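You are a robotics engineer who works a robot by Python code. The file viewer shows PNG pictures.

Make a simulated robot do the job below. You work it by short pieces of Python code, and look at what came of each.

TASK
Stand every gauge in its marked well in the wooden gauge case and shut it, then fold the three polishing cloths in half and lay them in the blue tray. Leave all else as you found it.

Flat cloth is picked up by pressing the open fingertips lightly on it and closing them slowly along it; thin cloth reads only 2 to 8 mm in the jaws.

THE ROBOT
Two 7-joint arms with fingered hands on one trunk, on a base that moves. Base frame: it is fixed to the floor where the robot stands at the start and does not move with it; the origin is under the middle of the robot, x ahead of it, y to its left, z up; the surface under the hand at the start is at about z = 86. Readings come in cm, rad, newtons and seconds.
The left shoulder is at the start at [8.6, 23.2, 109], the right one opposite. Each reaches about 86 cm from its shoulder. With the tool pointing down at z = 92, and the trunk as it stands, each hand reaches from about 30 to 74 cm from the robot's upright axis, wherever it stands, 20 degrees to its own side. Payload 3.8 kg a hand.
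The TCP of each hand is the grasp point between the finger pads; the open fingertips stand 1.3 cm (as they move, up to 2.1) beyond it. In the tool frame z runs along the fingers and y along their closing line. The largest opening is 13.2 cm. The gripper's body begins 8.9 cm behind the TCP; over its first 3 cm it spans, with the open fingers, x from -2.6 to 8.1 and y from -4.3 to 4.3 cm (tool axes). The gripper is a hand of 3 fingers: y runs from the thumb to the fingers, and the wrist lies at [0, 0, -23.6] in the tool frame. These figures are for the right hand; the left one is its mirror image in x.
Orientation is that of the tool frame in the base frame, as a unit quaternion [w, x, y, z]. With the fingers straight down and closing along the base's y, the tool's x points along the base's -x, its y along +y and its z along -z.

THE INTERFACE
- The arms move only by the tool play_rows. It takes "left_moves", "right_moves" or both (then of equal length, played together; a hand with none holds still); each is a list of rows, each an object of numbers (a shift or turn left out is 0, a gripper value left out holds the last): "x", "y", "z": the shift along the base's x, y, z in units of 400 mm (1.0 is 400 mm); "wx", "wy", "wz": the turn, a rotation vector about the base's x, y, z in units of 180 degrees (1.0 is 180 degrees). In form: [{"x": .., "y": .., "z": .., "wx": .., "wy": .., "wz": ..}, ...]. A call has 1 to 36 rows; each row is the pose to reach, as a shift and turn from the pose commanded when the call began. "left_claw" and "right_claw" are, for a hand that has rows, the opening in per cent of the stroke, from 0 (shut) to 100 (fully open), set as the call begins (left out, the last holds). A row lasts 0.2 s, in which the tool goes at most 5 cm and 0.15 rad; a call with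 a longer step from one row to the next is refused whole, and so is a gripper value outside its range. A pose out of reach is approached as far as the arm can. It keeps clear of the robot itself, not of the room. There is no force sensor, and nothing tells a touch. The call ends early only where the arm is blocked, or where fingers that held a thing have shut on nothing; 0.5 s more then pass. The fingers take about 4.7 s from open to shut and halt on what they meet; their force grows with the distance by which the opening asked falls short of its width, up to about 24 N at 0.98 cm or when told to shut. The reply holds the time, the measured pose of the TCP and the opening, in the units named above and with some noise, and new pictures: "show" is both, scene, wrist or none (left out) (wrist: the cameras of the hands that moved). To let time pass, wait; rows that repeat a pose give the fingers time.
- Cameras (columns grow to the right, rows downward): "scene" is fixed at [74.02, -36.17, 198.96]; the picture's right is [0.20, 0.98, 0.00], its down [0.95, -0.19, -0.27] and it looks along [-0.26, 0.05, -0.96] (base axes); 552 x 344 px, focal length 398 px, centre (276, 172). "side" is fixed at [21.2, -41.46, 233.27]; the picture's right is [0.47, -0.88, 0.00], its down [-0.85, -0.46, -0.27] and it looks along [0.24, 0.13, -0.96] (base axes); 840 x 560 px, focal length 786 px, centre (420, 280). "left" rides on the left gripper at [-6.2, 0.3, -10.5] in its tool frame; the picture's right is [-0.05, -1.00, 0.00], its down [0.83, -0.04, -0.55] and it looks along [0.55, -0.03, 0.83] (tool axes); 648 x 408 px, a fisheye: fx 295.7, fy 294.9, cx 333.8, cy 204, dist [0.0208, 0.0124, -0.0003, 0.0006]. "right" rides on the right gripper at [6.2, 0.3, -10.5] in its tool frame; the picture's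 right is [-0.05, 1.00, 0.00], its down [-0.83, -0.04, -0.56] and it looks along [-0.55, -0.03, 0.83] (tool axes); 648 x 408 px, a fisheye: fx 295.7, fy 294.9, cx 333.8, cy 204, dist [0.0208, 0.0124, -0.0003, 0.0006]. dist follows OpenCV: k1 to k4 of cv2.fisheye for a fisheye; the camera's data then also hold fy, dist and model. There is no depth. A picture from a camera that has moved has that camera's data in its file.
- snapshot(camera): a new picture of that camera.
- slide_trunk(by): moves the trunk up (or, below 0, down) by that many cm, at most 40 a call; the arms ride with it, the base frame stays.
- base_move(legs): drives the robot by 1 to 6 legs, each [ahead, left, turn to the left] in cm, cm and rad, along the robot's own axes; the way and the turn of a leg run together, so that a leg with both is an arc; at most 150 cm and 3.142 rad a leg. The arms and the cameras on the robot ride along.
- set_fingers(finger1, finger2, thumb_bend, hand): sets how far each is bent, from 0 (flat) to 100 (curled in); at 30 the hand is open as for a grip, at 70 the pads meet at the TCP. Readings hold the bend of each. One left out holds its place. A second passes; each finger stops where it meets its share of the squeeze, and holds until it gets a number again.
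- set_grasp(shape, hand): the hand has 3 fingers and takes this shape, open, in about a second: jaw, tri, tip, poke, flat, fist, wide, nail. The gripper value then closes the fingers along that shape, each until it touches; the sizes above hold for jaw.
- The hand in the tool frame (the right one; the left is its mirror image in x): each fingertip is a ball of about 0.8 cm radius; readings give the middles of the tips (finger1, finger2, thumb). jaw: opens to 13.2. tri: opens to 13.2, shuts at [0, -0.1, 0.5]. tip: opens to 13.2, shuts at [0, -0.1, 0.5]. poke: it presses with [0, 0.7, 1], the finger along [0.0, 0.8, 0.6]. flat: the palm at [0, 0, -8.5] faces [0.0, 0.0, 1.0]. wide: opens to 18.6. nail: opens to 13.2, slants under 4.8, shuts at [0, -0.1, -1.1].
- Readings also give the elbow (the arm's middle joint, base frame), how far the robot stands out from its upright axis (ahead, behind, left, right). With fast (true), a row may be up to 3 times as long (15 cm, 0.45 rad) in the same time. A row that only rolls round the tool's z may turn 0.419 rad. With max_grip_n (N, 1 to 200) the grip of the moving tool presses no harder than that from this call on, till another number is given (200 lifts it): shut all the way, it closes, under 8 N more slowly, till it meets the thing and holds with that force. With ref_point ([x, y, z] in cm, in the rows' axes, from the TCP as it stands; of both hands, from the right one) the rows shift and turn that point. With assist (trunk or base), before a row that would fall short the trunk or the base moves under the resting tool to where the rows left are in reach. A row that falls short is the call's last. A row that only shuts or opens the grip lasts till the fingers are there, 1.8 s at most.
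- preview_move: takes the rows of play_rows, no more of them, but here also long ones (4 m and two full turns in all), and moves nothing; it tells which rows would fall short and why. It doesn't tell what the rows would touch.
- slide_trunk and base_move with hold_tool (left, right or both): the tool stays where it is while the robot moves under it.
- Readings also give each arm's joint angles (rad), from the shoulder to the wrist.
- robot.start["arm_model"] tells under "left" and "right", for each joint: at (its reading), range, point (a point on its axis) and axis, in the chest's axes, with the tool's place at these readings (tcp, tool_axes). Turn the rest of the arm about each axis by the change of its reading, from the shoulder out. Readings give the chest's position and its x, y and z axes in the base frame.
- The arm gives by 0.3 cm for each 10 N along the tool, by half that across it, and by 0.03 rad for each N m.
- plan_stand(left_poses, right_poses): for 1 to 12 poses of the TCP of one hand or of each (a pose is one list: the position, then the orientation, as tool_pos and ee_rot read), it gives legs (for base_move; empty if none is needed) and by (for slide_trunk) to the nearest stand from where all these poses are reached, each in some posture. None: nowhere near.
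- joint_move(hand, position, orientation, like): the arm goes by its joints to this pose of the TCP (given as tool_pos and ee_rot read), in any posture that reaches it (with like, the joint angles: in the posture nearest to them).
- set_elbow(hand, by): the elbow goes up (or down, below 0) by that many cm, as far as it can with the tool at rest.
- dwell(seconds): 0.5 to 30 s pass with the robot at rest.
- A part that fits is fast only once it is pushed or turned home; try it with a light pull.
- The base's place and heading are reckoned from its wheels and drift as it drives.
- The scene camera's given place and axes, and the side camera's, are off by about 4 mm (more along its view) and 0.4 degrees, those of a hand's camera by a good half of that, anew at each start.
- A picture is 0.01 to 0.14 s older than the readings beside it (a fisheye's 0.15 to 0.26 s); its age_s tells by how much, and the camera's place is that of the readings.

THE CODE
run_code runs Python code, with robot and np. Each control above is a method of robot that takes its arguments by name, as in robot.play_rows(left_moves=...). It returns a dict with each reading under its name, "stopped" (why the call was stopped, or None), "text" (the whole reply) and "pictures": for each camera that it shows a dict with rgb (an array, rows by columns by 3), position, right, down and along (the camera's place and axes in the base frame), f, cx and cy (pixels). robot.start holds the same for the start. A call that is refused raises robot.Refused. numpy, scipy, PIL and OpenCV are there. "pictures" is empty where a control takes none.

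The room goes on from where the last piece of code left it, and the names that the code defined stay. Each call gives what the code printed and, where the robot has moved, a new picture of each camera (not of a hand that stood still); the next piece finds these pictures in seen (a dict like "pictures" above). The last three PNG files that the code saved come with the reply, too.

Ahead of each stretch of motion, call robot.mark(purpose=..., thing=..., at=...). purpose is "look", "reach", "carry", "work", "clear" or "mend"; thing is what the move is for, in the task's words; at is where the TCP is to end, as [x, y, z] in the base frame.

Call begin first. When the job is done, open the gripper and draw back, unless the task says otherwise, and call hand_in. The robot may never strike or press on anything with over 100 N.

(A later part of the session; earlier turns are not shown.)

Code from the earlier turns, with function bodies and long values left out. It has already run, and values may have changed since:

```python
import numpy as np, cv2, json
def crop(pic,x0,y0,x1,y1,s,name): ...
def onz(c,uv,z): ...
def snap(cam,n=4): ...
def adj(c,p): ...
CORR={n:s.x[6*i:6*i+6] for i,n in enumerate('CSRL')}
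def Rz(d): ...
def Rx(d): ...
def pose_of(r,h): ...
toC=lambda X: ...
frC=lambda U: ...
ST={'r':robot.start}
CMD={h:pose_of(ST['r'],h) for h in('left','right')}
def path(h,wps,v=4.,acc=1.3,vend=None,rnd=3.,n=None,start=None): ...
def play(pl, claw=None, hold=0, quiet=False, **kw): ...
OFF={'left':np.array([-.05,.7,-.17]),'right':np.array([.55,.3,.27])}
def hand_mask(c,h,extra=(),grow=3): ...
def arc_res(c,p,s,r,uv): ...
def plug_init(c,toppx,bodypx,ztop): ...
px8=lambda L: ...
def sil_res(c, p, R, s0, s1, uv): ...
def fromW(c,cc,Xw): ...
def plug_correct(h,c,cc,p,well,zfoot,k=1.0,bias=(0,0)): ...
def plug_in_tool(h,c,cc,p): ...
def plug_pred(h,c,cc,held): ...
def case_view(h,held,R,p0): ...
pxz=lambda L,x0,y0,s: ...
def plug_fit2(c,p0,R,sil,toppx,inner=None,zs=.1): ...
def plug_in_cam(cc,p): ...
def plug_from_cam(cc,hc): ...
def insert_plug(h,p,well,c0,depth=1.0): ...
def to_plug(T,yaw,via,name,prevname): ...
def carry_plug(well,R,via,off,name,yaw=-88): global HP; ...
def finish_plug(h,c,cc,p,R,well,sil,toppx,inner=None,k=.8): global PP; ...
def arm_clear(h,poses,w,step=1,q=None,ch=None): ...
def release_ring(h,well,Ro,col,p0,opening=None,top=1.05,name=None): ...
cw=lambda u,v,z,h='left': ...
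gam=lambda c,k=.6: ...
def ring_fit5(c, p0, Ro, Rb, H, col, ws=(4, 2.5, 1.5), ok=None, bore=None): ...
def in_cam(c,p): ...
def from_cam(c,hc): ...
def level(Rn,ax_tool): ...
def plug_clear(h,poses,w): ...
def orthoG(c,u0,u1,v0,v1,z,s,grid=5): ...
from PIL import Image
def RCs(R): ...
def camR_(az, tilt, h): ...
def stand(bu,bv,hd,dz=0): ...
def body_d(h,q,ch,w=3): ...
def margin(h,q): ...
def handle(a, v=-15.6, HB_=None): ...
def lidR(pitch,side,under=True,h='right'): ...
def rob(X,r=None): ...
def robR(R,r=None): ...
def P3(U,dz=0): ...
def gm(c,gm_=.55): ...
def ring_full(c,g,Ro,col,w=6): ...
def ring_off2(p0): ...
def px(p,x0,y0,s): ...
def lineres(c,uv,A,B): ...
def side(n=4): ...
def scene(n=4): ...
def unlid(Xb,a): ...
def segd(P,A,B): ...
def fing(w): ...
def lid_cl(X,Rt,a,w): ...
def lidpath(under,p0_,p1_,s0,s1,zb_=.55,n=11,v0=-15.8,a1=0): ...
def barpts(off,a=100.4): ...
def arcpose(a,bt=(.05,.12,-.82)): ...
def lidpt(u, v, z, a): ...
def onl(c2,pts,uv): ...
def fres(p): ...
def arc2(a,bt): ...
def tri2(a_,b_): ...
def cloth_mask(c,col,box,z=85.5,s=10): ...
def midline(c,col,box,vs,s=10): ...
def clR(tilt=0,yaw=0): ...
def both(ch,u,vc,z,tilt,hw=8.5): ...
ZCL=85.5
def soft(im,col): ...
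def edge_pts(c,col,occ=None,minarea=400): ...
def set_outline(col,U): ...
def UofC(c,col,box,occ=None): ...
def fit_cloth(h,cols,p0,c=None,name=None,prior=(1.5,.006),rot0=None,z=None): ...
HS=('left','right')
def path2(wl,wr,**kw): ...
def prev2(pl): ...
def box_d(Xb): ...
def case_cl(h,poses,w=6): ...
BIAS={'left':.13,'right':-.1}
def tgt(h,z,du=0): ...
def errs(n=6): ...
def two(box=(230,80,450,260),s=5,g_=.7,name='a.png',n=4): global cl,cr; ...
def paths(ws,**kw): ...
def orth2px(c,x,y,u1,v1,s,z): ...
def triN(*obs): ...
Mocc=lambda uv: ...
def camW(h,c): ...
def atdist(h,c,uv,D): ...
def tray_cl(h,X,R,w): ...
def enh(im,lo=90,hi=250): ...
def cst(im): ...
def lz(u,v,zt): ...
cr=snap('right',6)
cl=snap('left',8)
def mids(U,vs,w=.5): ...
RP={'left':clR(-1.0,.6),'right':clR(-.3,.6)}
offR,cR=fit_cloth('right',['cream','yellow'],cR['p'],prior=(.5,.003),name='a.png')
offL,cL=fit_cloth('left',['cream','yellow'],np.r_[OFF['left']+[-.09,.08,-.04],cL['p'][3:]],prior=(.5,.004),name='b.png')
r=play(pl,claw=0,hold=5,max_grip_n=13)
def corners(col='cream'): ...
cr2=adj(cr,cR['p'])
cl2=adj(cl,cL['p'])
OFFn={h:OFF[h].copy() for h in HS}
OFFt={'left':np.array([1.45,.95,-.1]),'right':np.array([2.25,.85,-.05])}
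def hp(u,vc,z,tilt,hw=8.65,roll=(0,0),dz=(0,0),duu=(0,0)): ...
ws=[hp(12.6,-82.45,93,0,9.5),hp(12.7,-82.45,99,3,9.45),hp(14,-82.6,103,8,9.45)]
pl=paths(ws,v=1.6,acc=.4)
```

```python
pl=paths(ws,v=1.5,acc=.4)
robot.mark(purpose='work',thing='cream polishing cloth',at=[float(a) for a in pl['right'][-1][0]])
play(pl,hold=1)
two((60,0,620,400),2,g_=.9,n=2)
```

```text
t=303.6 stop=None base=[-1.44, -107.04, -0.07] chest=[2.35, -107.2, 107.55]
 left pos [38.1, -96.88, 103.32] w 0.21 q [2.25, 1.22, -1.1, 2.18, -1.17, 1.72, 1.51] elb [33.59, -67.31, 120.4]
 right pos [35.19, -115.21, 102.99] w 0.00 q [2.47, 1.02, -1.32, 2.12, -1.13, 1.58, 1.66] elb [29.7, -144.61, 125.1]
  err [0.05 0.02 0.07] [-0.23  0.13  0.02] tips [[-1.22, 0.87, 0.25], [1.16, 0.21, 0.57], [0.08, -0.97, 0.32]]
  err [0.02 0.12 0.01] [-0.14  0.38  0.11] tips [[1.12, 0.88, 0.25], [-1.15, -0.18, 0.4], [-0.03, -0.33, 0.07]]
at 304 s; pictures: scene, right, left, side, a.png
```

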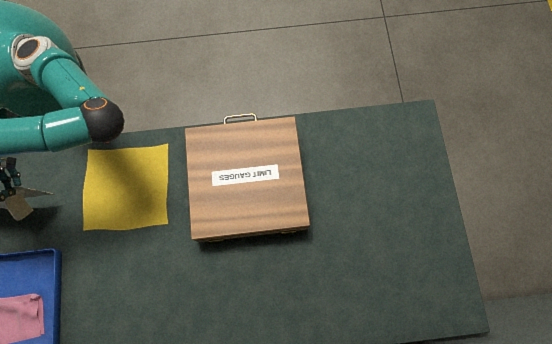

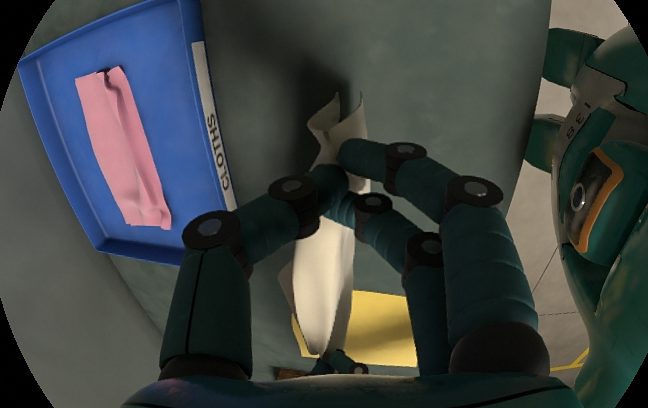

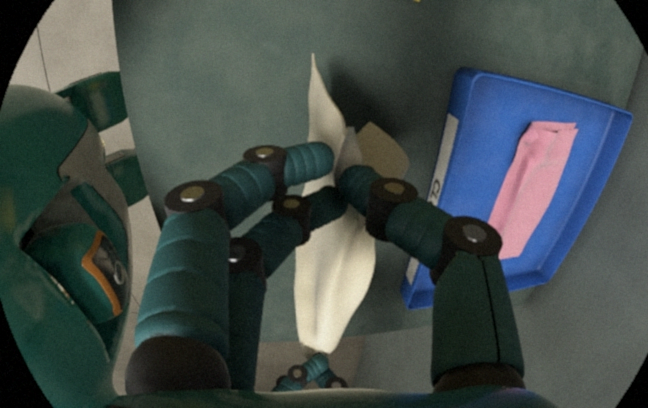

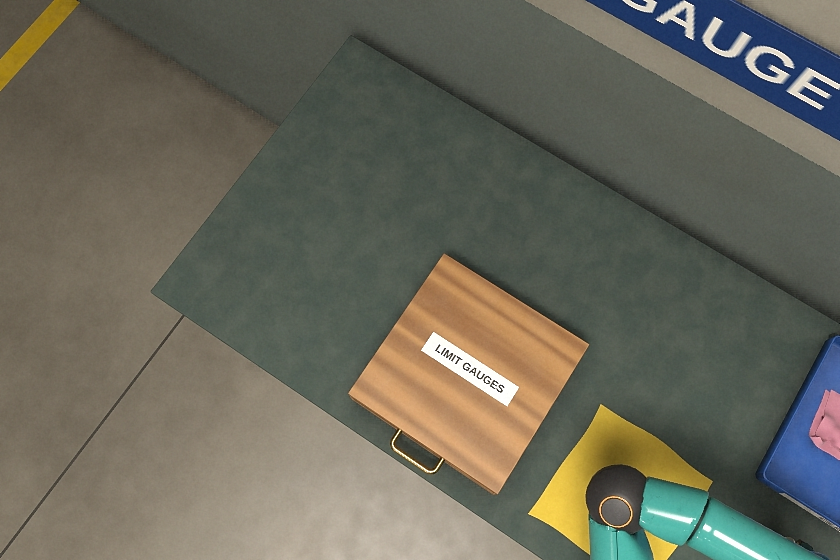

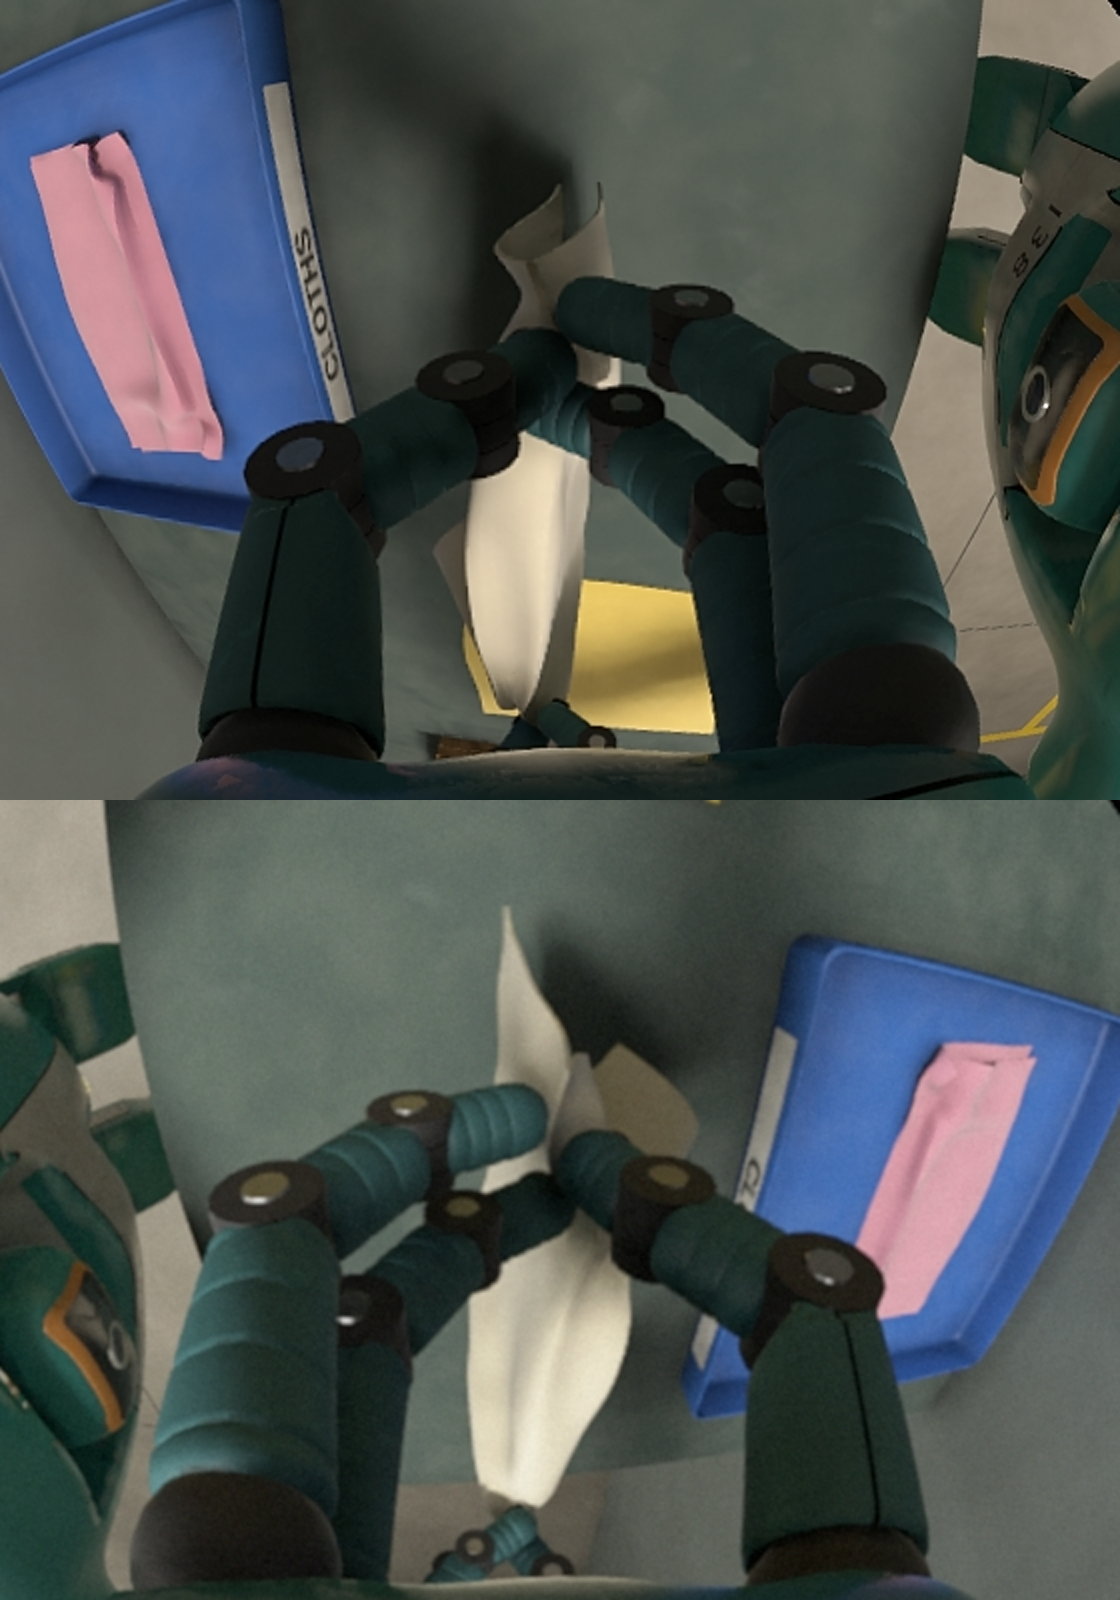

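```python
cr2=adj(cr,cR['p']); cl2=adj(cl,cL['p']); sn=scene(4)
crop(sn,0,160,80,240,10,'a.png')
print('L near',triN((cl2,(312.5,52)),(sn,(54,193))))
print('L far',triN((cl2,(369.5,121)),(sn,(18,221))))
print('lobe',triN((cl2,(408,168)),(cr2,(277,274)),(sn,(18,221))))
def atdist(h,cc,uv,D):
    X=pose_of(ST['r'],h)[0]+OFF[h]; d=onz(cc,uv,60)-cc['position']; d/=np.linalg.norm(d); o=cc['position']-X; b=o@d; t=-b+np.sqrt(max(b*b-o@o+D*D,0)); return np.round(toC(cc['position']+t*d),1)
for D in (12.5,13.3): print(D,atdist('right',cr2,(360,91),D),atdist('right',cr2,(340,91),D),atdist('left',cl2,(312.5,52),D),atdist('left',cl2,(369.5,121),D))
two((230,40,450,220),4,g_=.75,name='b.png',n=3)
```

```text
L near (array([ 14. , -68.7,  91.3]), array([-0.1, -0.1, -0.4,  0.6]))
L far (array([ 19.2, -74.7,  90.7]), array([ 2. ,  5.2, 14.2, -6.2]))
lobe (array([ 21.4, -76.6,  94.5]), array([ 0.8, -0.5,  1.3, -0.2, -2.1,  0.7]))
12.5 [ 13.6 -93.2  90.6] [ 15.1 -93.2  90.6] [ 14.  -68.8  91.4] [ 18.7 -74.   91.5]
13.3 [ 13.6 -93.   89.8] [ 15.2 -93.   89.8] [ 14.1 -68.8  90.5] [ 18.9 -74.2  90.7]
at 306 s; pictures: a.png, b.png
```

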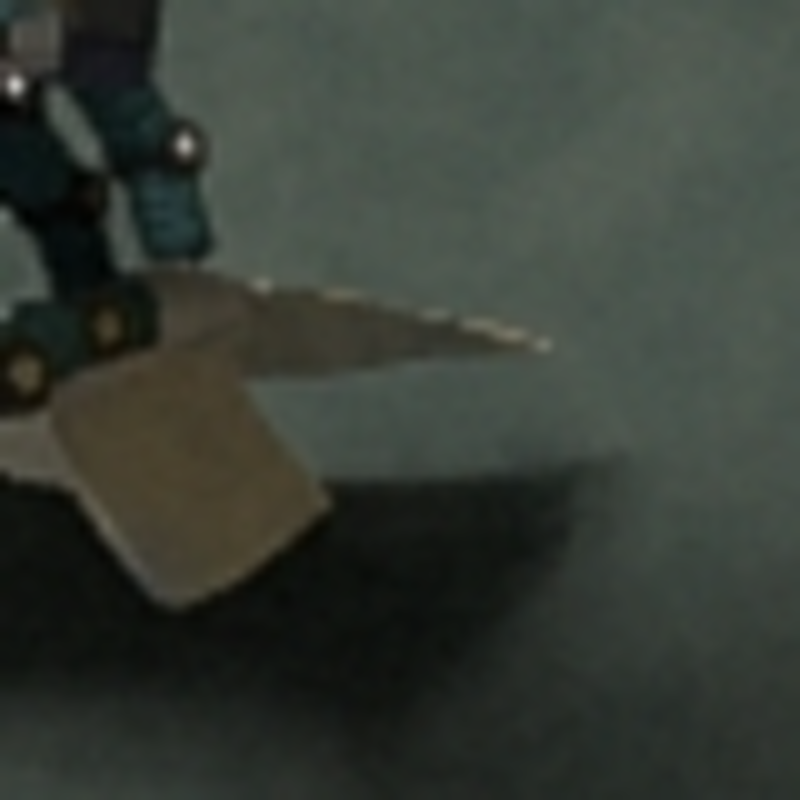

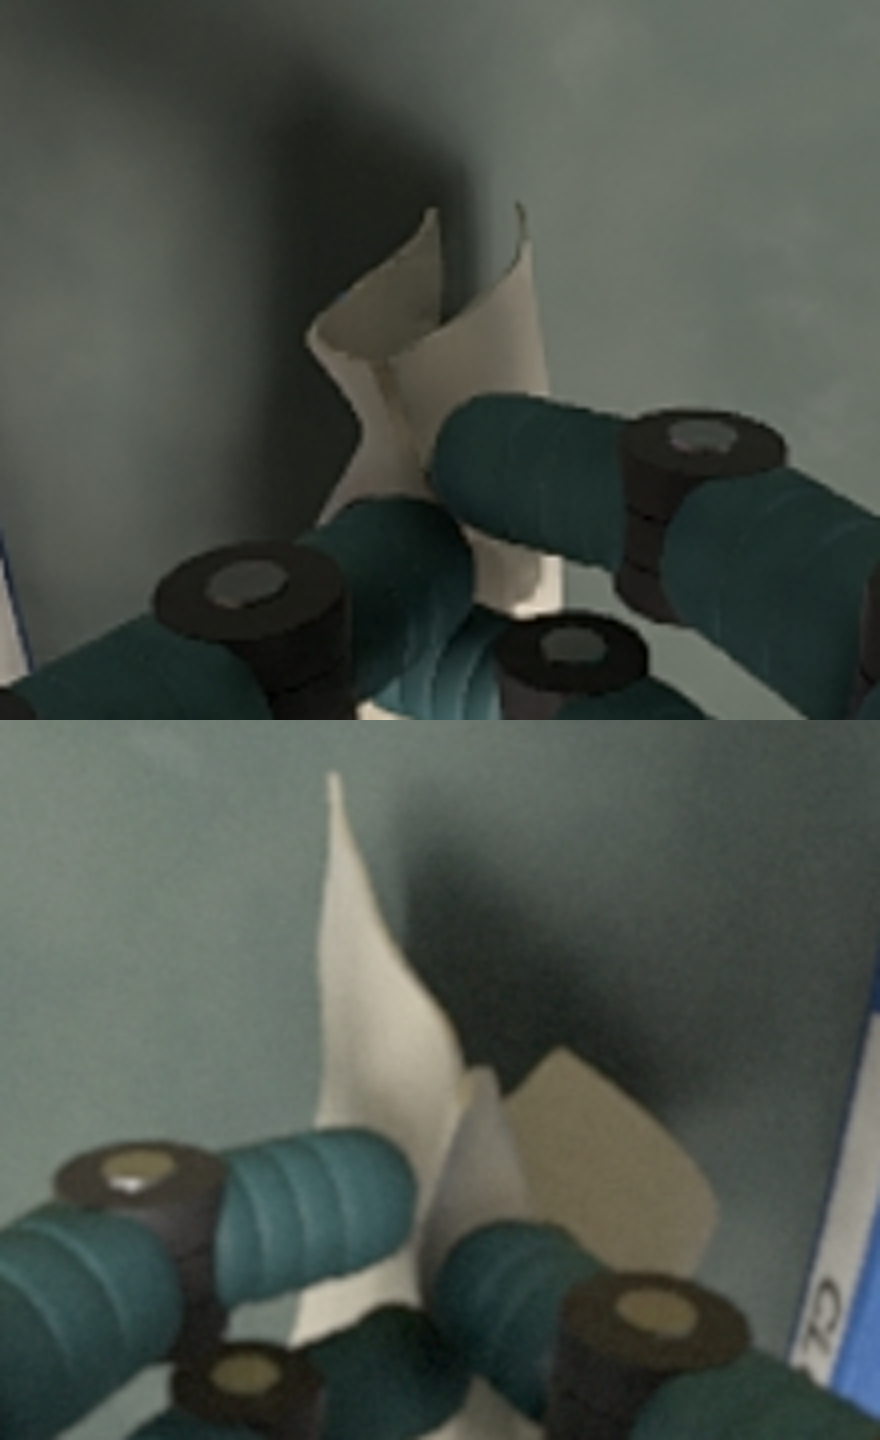

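```python
ws=[hp(22,-83.5,104,14,9.5,roll=(12,3)),hp(36,-85.3,103.6,25,9.5,roll=(28,8)),hp(51,-86.3,102,35,9.5,roll=(36,10))]
pl=paths(ws,v=2.2,acc=.35); print(len(pl['left']),prev2(pl))
robot.mark(purpose='carry',thing='cream polishing cloth',at=[float(a) for a in cw(43.5,-95.8,89,'right')])
play(pl,hold=2); OFF.update({h:OFFt[h].copy() for h in HS})
two((60,0,620,400),2,g_=.8,n=2)
```

```text
23 every row is in reach
left 
!! time: 310.4
left_tool_pos: [72.29, -103.24, 102.33]
left_ee_rot: [-0.122, 0.828, -0.48, 0.262]
left_grip_width: 0.18
left_shape: jaw
left_bend: [70.0, 72.0, 69.0]
left_fingertips: [[-1.22, 0.87, 0.25], [1.16, 0.21, 0.57], [-0.01, -0.88, 0.37]]
left_joint angles: [2.194, 0.777, -1.306, 1.148, -1.829, 1.354, 1.478]
left_elbow: [39.8, -79.98, 116.29]
right_tool_pos: [69.88, -121.99, 102.23]
right_ee_rot: [0.21, -0.588, 0.756, -0.196]
right_grip_width: 0.0
right_shape: jaw
right_bend: [72.0, 72.0, 70.0]
right_fingertips: [[1.18, 0.41, 0.48], [-1.16, 0.28, 0.54], [-0.01, -0.61, 0.3]]
right_joint an
at 311 s; pictures: scene, right, left, side, a.png
```

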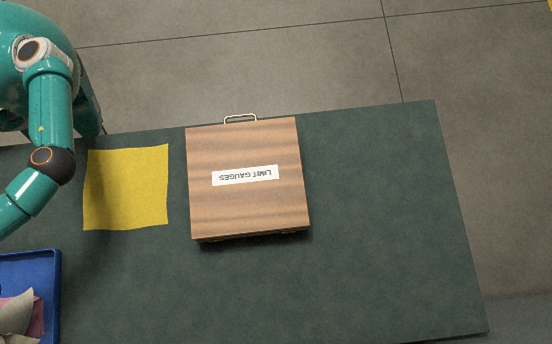

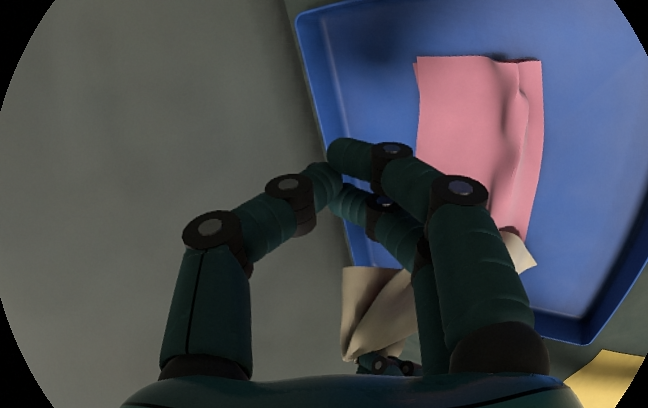

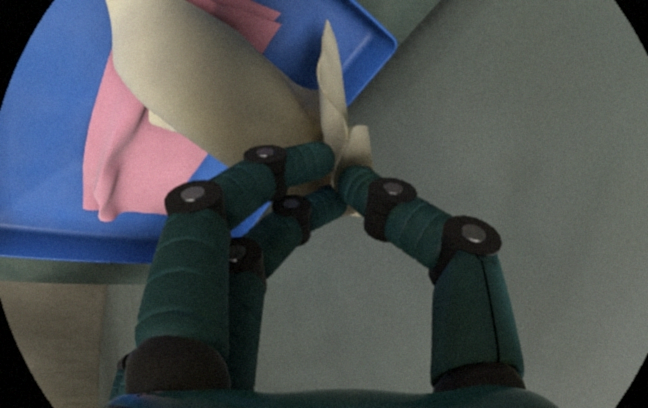

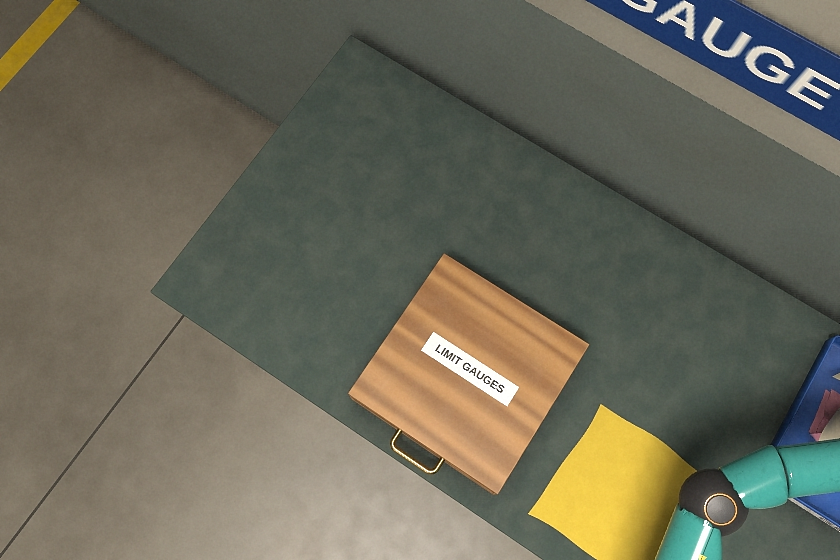

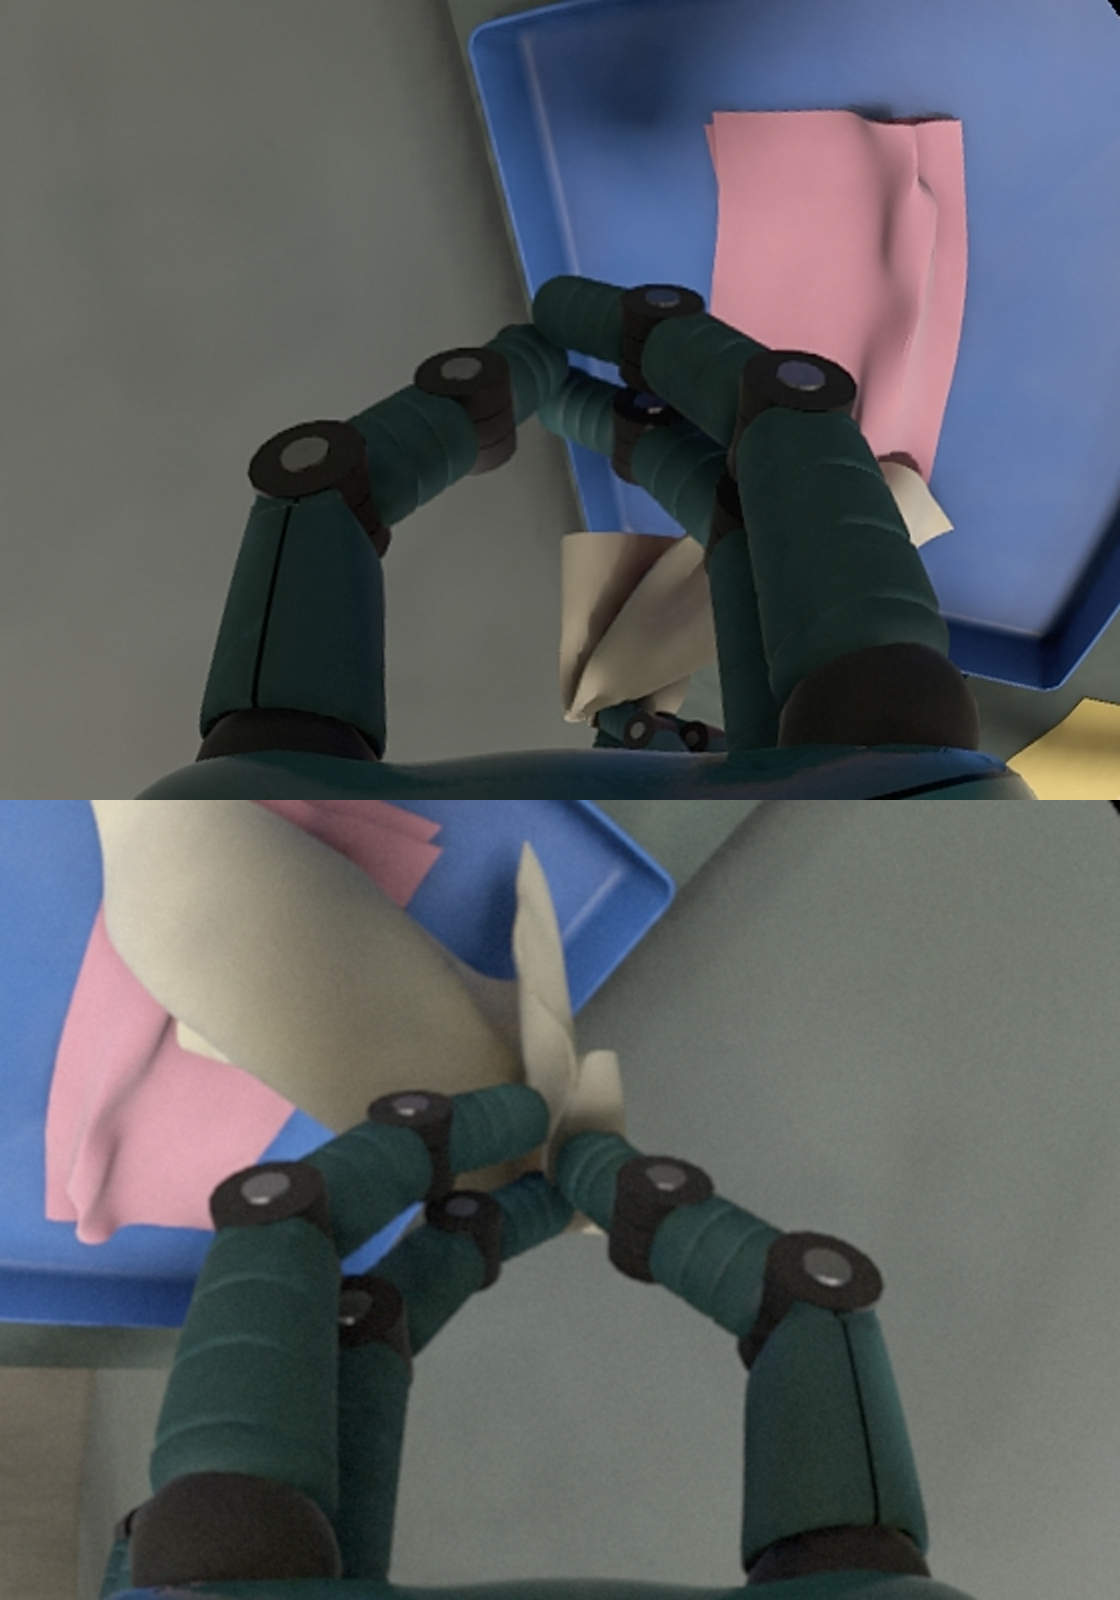

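```python
print(ST['r']['stopped']); 
for h in HS: print(h,toC(CMD[h][0]+OFF[h]))
def sideR(lean,tilt=0):  # right hand, wrist leaning to the right (-v) by lean
    return RCs(Rx(lean))@RCs(np.eye(3)).T@clR(tilt)
print(RCs(np.eye(3)).T@sideR(45))
RL=lambda tilt,roll: clR(tilt)@Rz(-roll)
wl=[(cw(46,-78.5,108,'left'),RL(35,28)),(cw(42,-78.5,115.5,'left'),RL(32,20)),(cw(26,-78,116.5,'left'),RL(22,8)),(cw(14,-77,114,'left'),RL(12,0))]
wr=[(cw(36,-99,103,'right'),sideR(15,20)),(cw(16,-98,97,'right'),sideR(48,0))]
pl=path2(wl,wr,v=2.4,acc=.4); print(len(pl['left']),prev2(pl))
sn=adj(seen['scene'],CORR['C']); crop(sn,0,260,90,344,9,'a.png')
```

```text
stopped in row 21 (right hand): the held thing left the tool; the commanded pose is now the measured one
left [ 49.05 -76.61 102.23]
right [ 49.04 -95.53 102.18]
[[-0.   -1.    0.  ]
 [-0.71 -0.    0.71]
 [-0.71 -0.   -0.71]]
24 every row is in reach
left
at 311 s; pictures: scene, side, a.png
```

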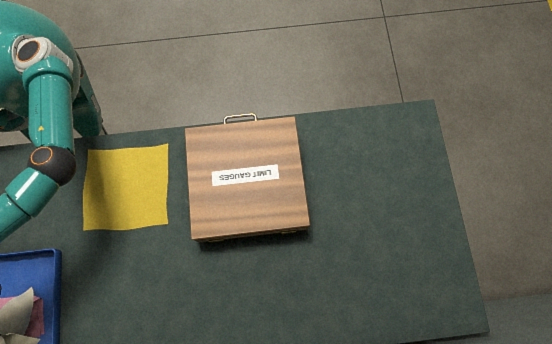

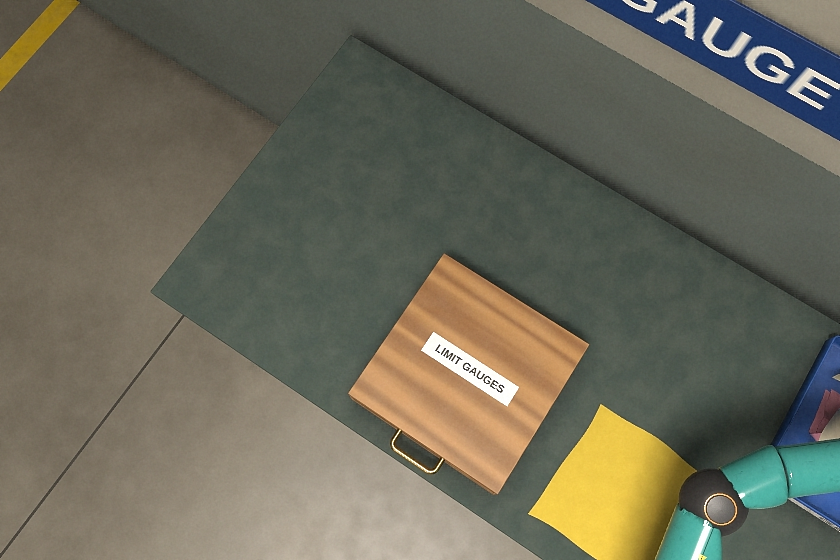

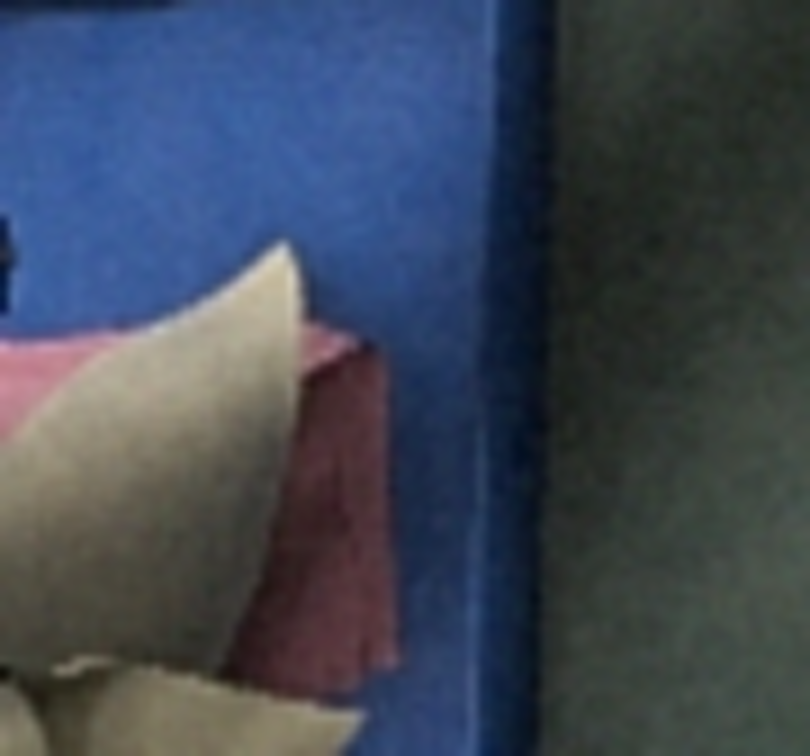

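```python
robot.mark(purpose='mend',thing='cream polishing cloth',at=[float(a) for a in pl['left'][-1][0]])
play(pl,claw={'right':6.0},hold=2); OFF.update({h:OFFn[h].copy() for h in HS})
two((0,0,648,408),2,g_=.8,n=2)
```

```text
t=316.6 stop=None base=[-1.44, -107.04, -0.07] chest=[2.39, -107.21, 107.4]
 left pos [37.31, -100.7, 114.11] w 0.16 q [2.52, 1.08, -1.09, 1.93, -1.06, 1.87, 1.52] elb [33.0, -72.4, 126.48]
 right pos [36.79, -121.67, 97.07] w 5.95 q [1.78, 1.72, -1.18, 2.28, -0.79, 0.81, 0.76] elb [14.99, -161.1, 115.0]
  err [-0.02 -0.03  0.01] [ 0.06 -0.11  0.36] tips [[-1.22, 0.87, 0.25], [1.16, 0.21, 0.57], [-0.01, -0.88, 0.37]]
  err [ 0.04 -0.    0.02] [-0.32 -0.07 -0.35] tips [[1.2, 3.82, 0.53], [-1.14, 3.83, 0.62], [0.05, -3.87, 0.4]]
at 317 s; pictures: scene, right, left, side, a.png
```

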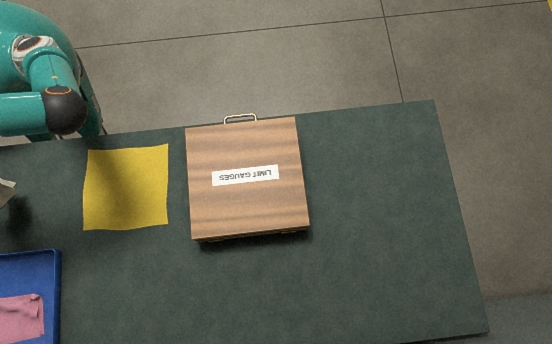

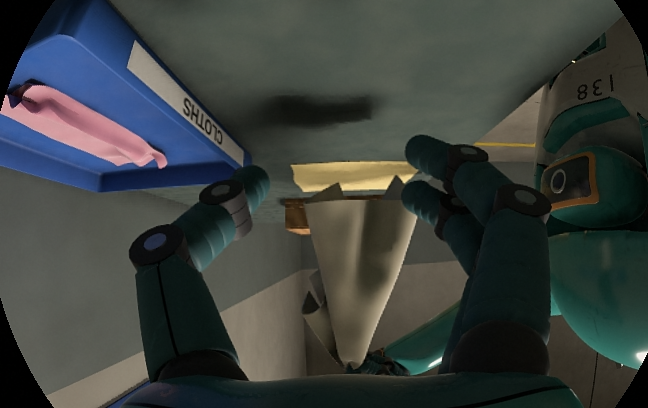

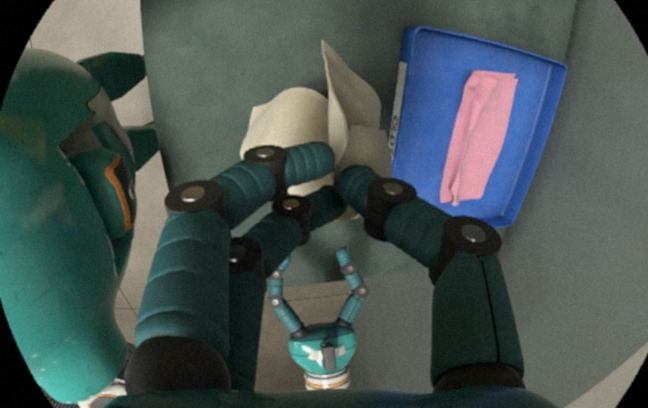

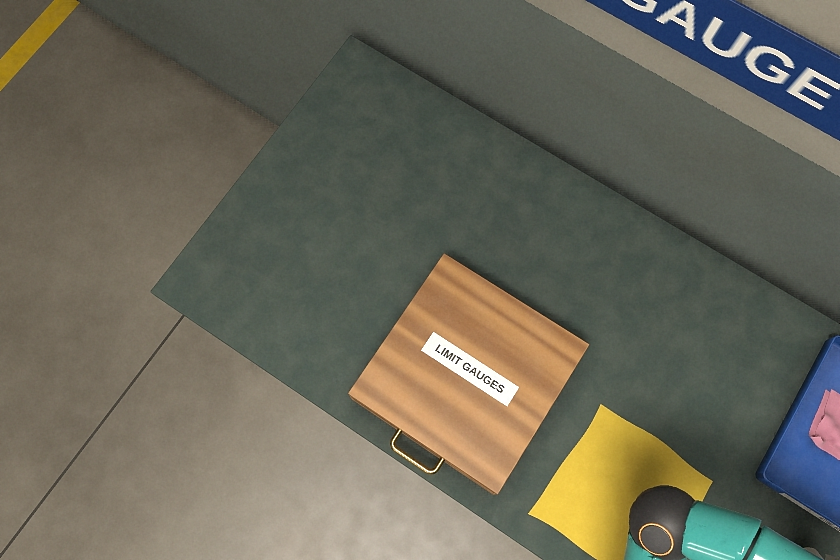

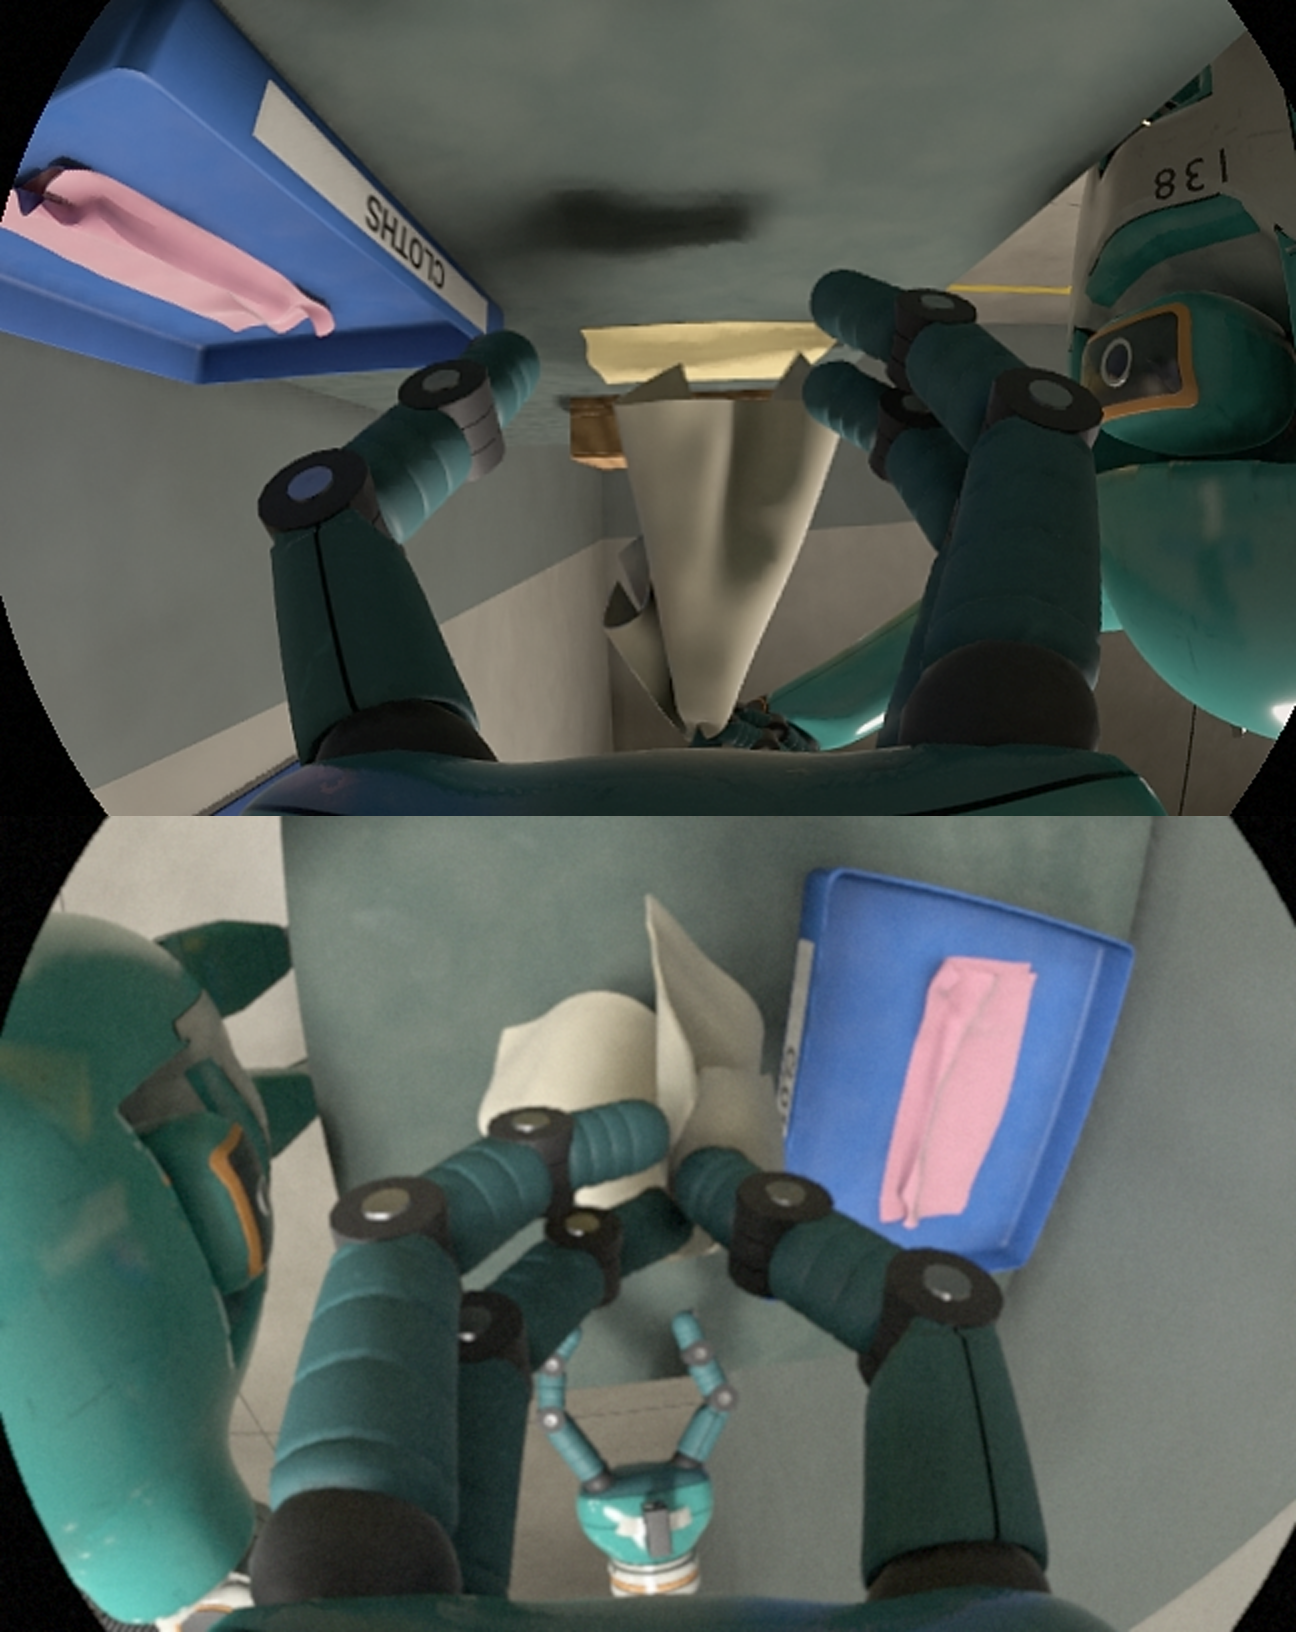

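```python
RL0=RL(5,0)
wl=[(cw(13.3,-83.5,112.3,'left'),RL(8,0)),(cw(13,-84.5,110.3,'left'),RL0),(cw(13,-82,108,'left'),None),(cw(13,-76.5,103.5,'left'),None),(cw(13,-71,99.5,'left'),None)]
PL=path('left',wl,v=1.5,acc=.35,rnd=1.5); n=len(PL)
PR=[CMD['right']]*(n//2)+path('right',[(cw(13.5,-93,96,'right'),sideR(15,0))],n=n-n//2)
pl={'left':PL,'right':PR}; print(n,prev2(pl))
robot.mark(purpose='mend',thing='cream polishing cloth',at=[float(a) for a in PL[-1][0]])
play(pl,hold=1)
two((0,0,648,408),2,g_=.9,n=2)
```

```text
21 every row is in reach
left 
t=322.4 stop=None base=[-1.44, -107.04, -0.07] chest=[2.4, -107.21, 107.33]
 left pos [37.21, -94.64, 99.74] w 0.16 q [2.22, 1.31, -1.18, 2.26, -1.17, 1.64, 1.47] elb [32.21, -64.9, 119.51]
 right pos [34.6, -116.24, 96.01] w 5.95 q [2.22, 1.23, -1.32, 2.27, -1.19, 1.28, 1.54] elb [28.01, -151.59, 118.8]
  err [-0.04  0.04 -0.02] [-0.12 -0.03  0.04] tips [[-1.22, 0.87, 0.25], [1.16, 0.21, 0.57], [-0.01, -0.88, 0.37]]
  err [ 0.01 -0.02  0.03] [-0.12 -0.09 -0.  ] tips [[1.2, 3.82, 0.53], [-1.14, 3.83, 0.62], [0.05, -3.87, 0.4]]
at 322 s; pictures: scene, right, left, side, a.png
```

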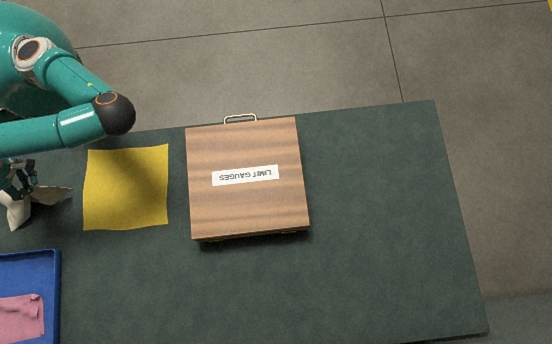

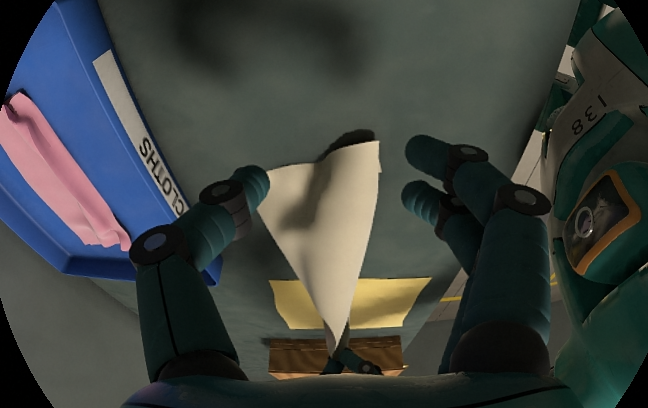

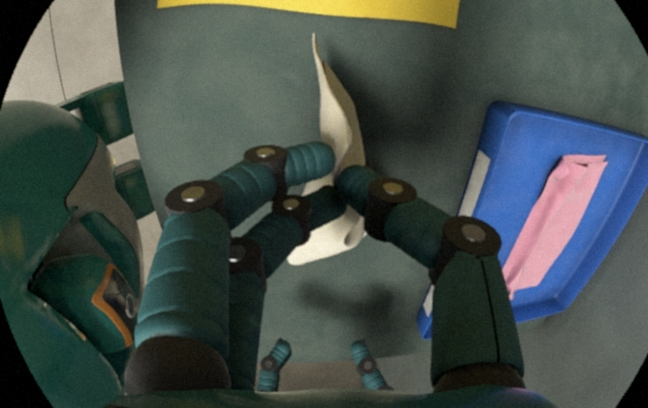

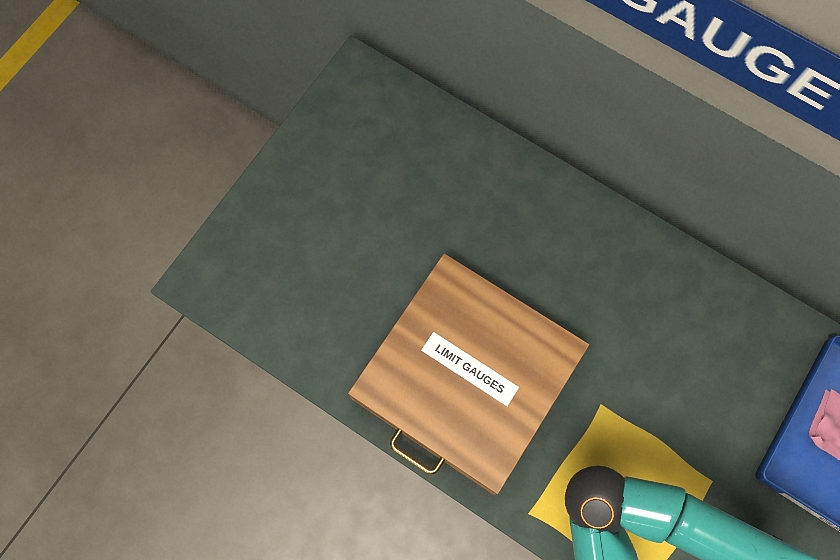

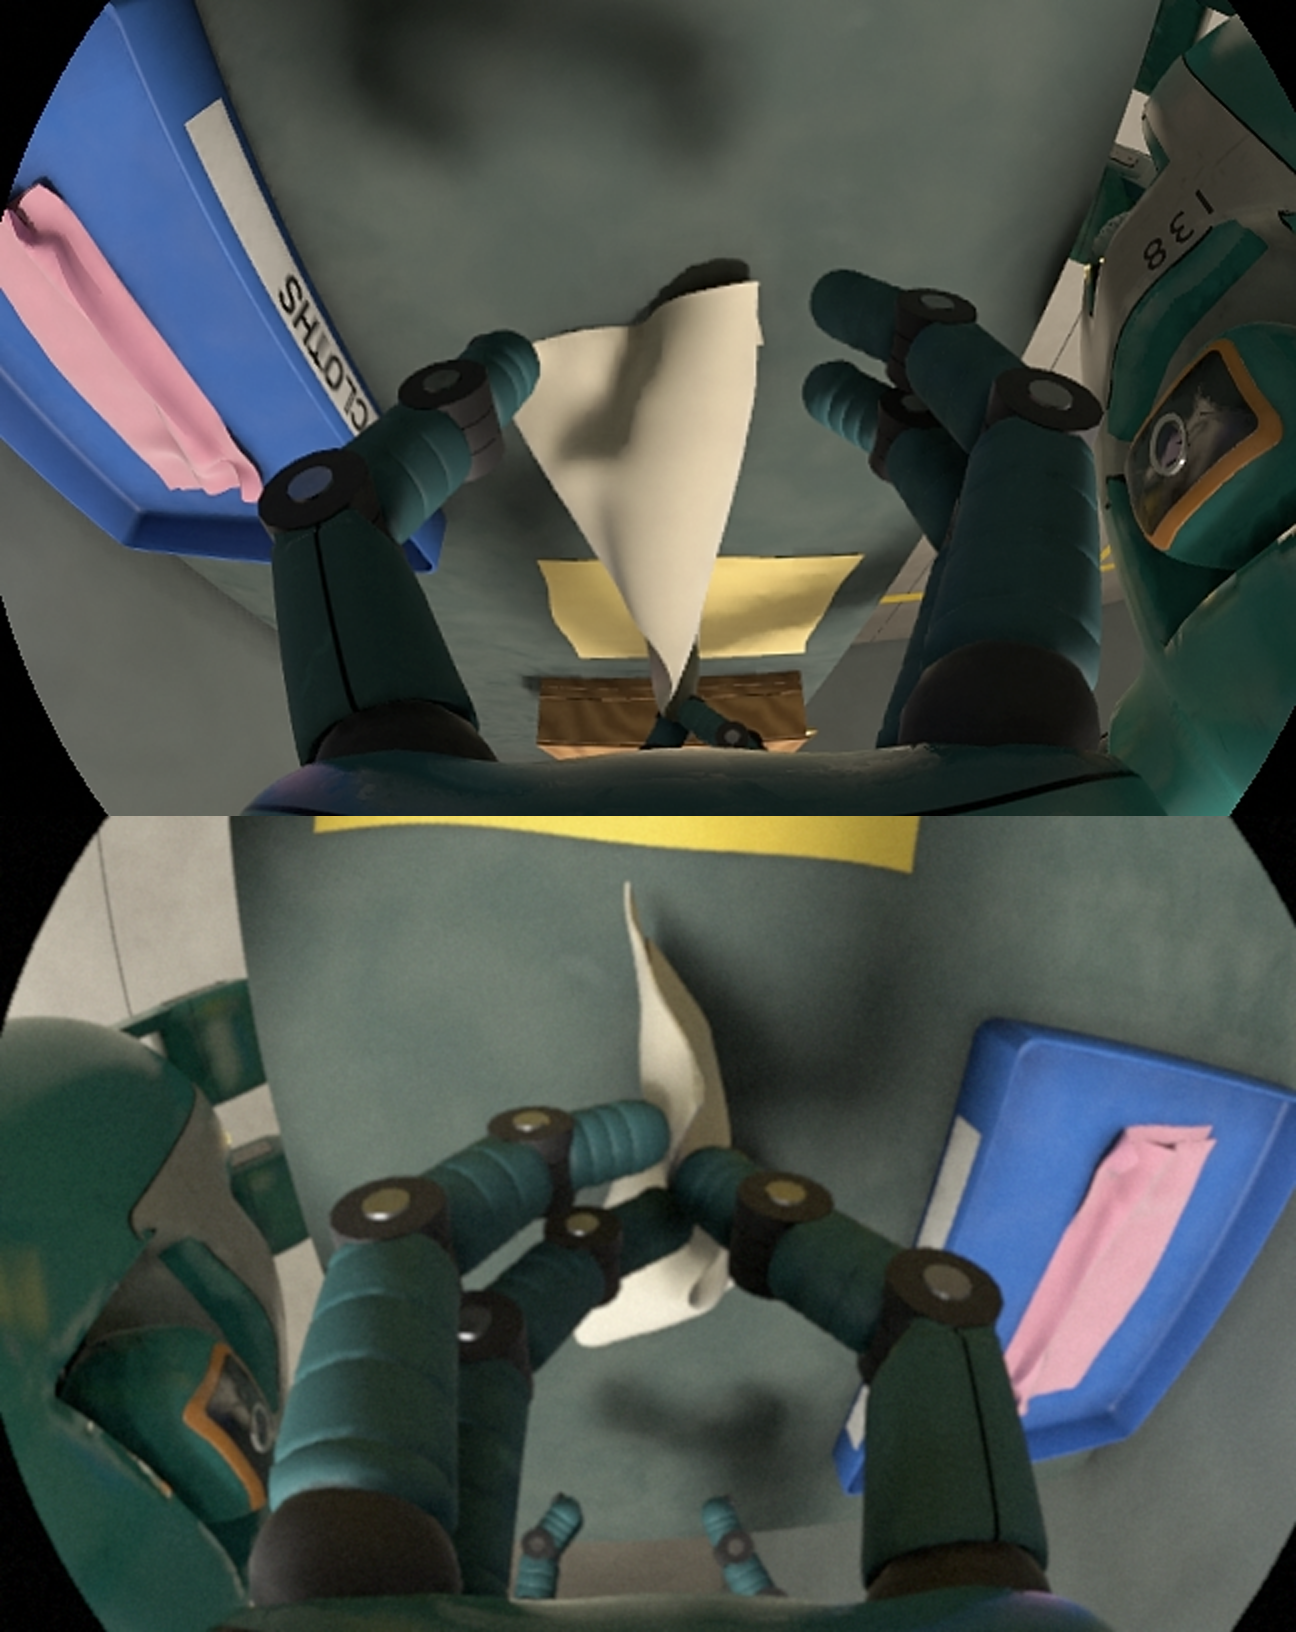

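```python
cr=snap('right',4); cl=snap('left',4); cs=side(); cc=scene()
Image.fromarray(np.vstack([cv2.resize(gm(x,.8)['rgb'],None,fx=1.8,fy=1.8,interpolation=cv2.INTER_CUBIC) for x in (cr,cl)])).save('a.png')
Image.fromarray(cv2.resize(cs['rgb'],None,fx=1.5,fy=1.5,interpolation=cv2.INTER_CUBIC)).save('b.png')
Image.fromarray(cv2.resize(cc['rgb'],None,fx=2,fy=2,interpolation=cv2.INTER_CUBIC)).save('c.png')
print(cr['r'])
```

```text
{'stopped': None, 'taken': ''}
at 322 s; pictures: a.png, b.png, c.png
```

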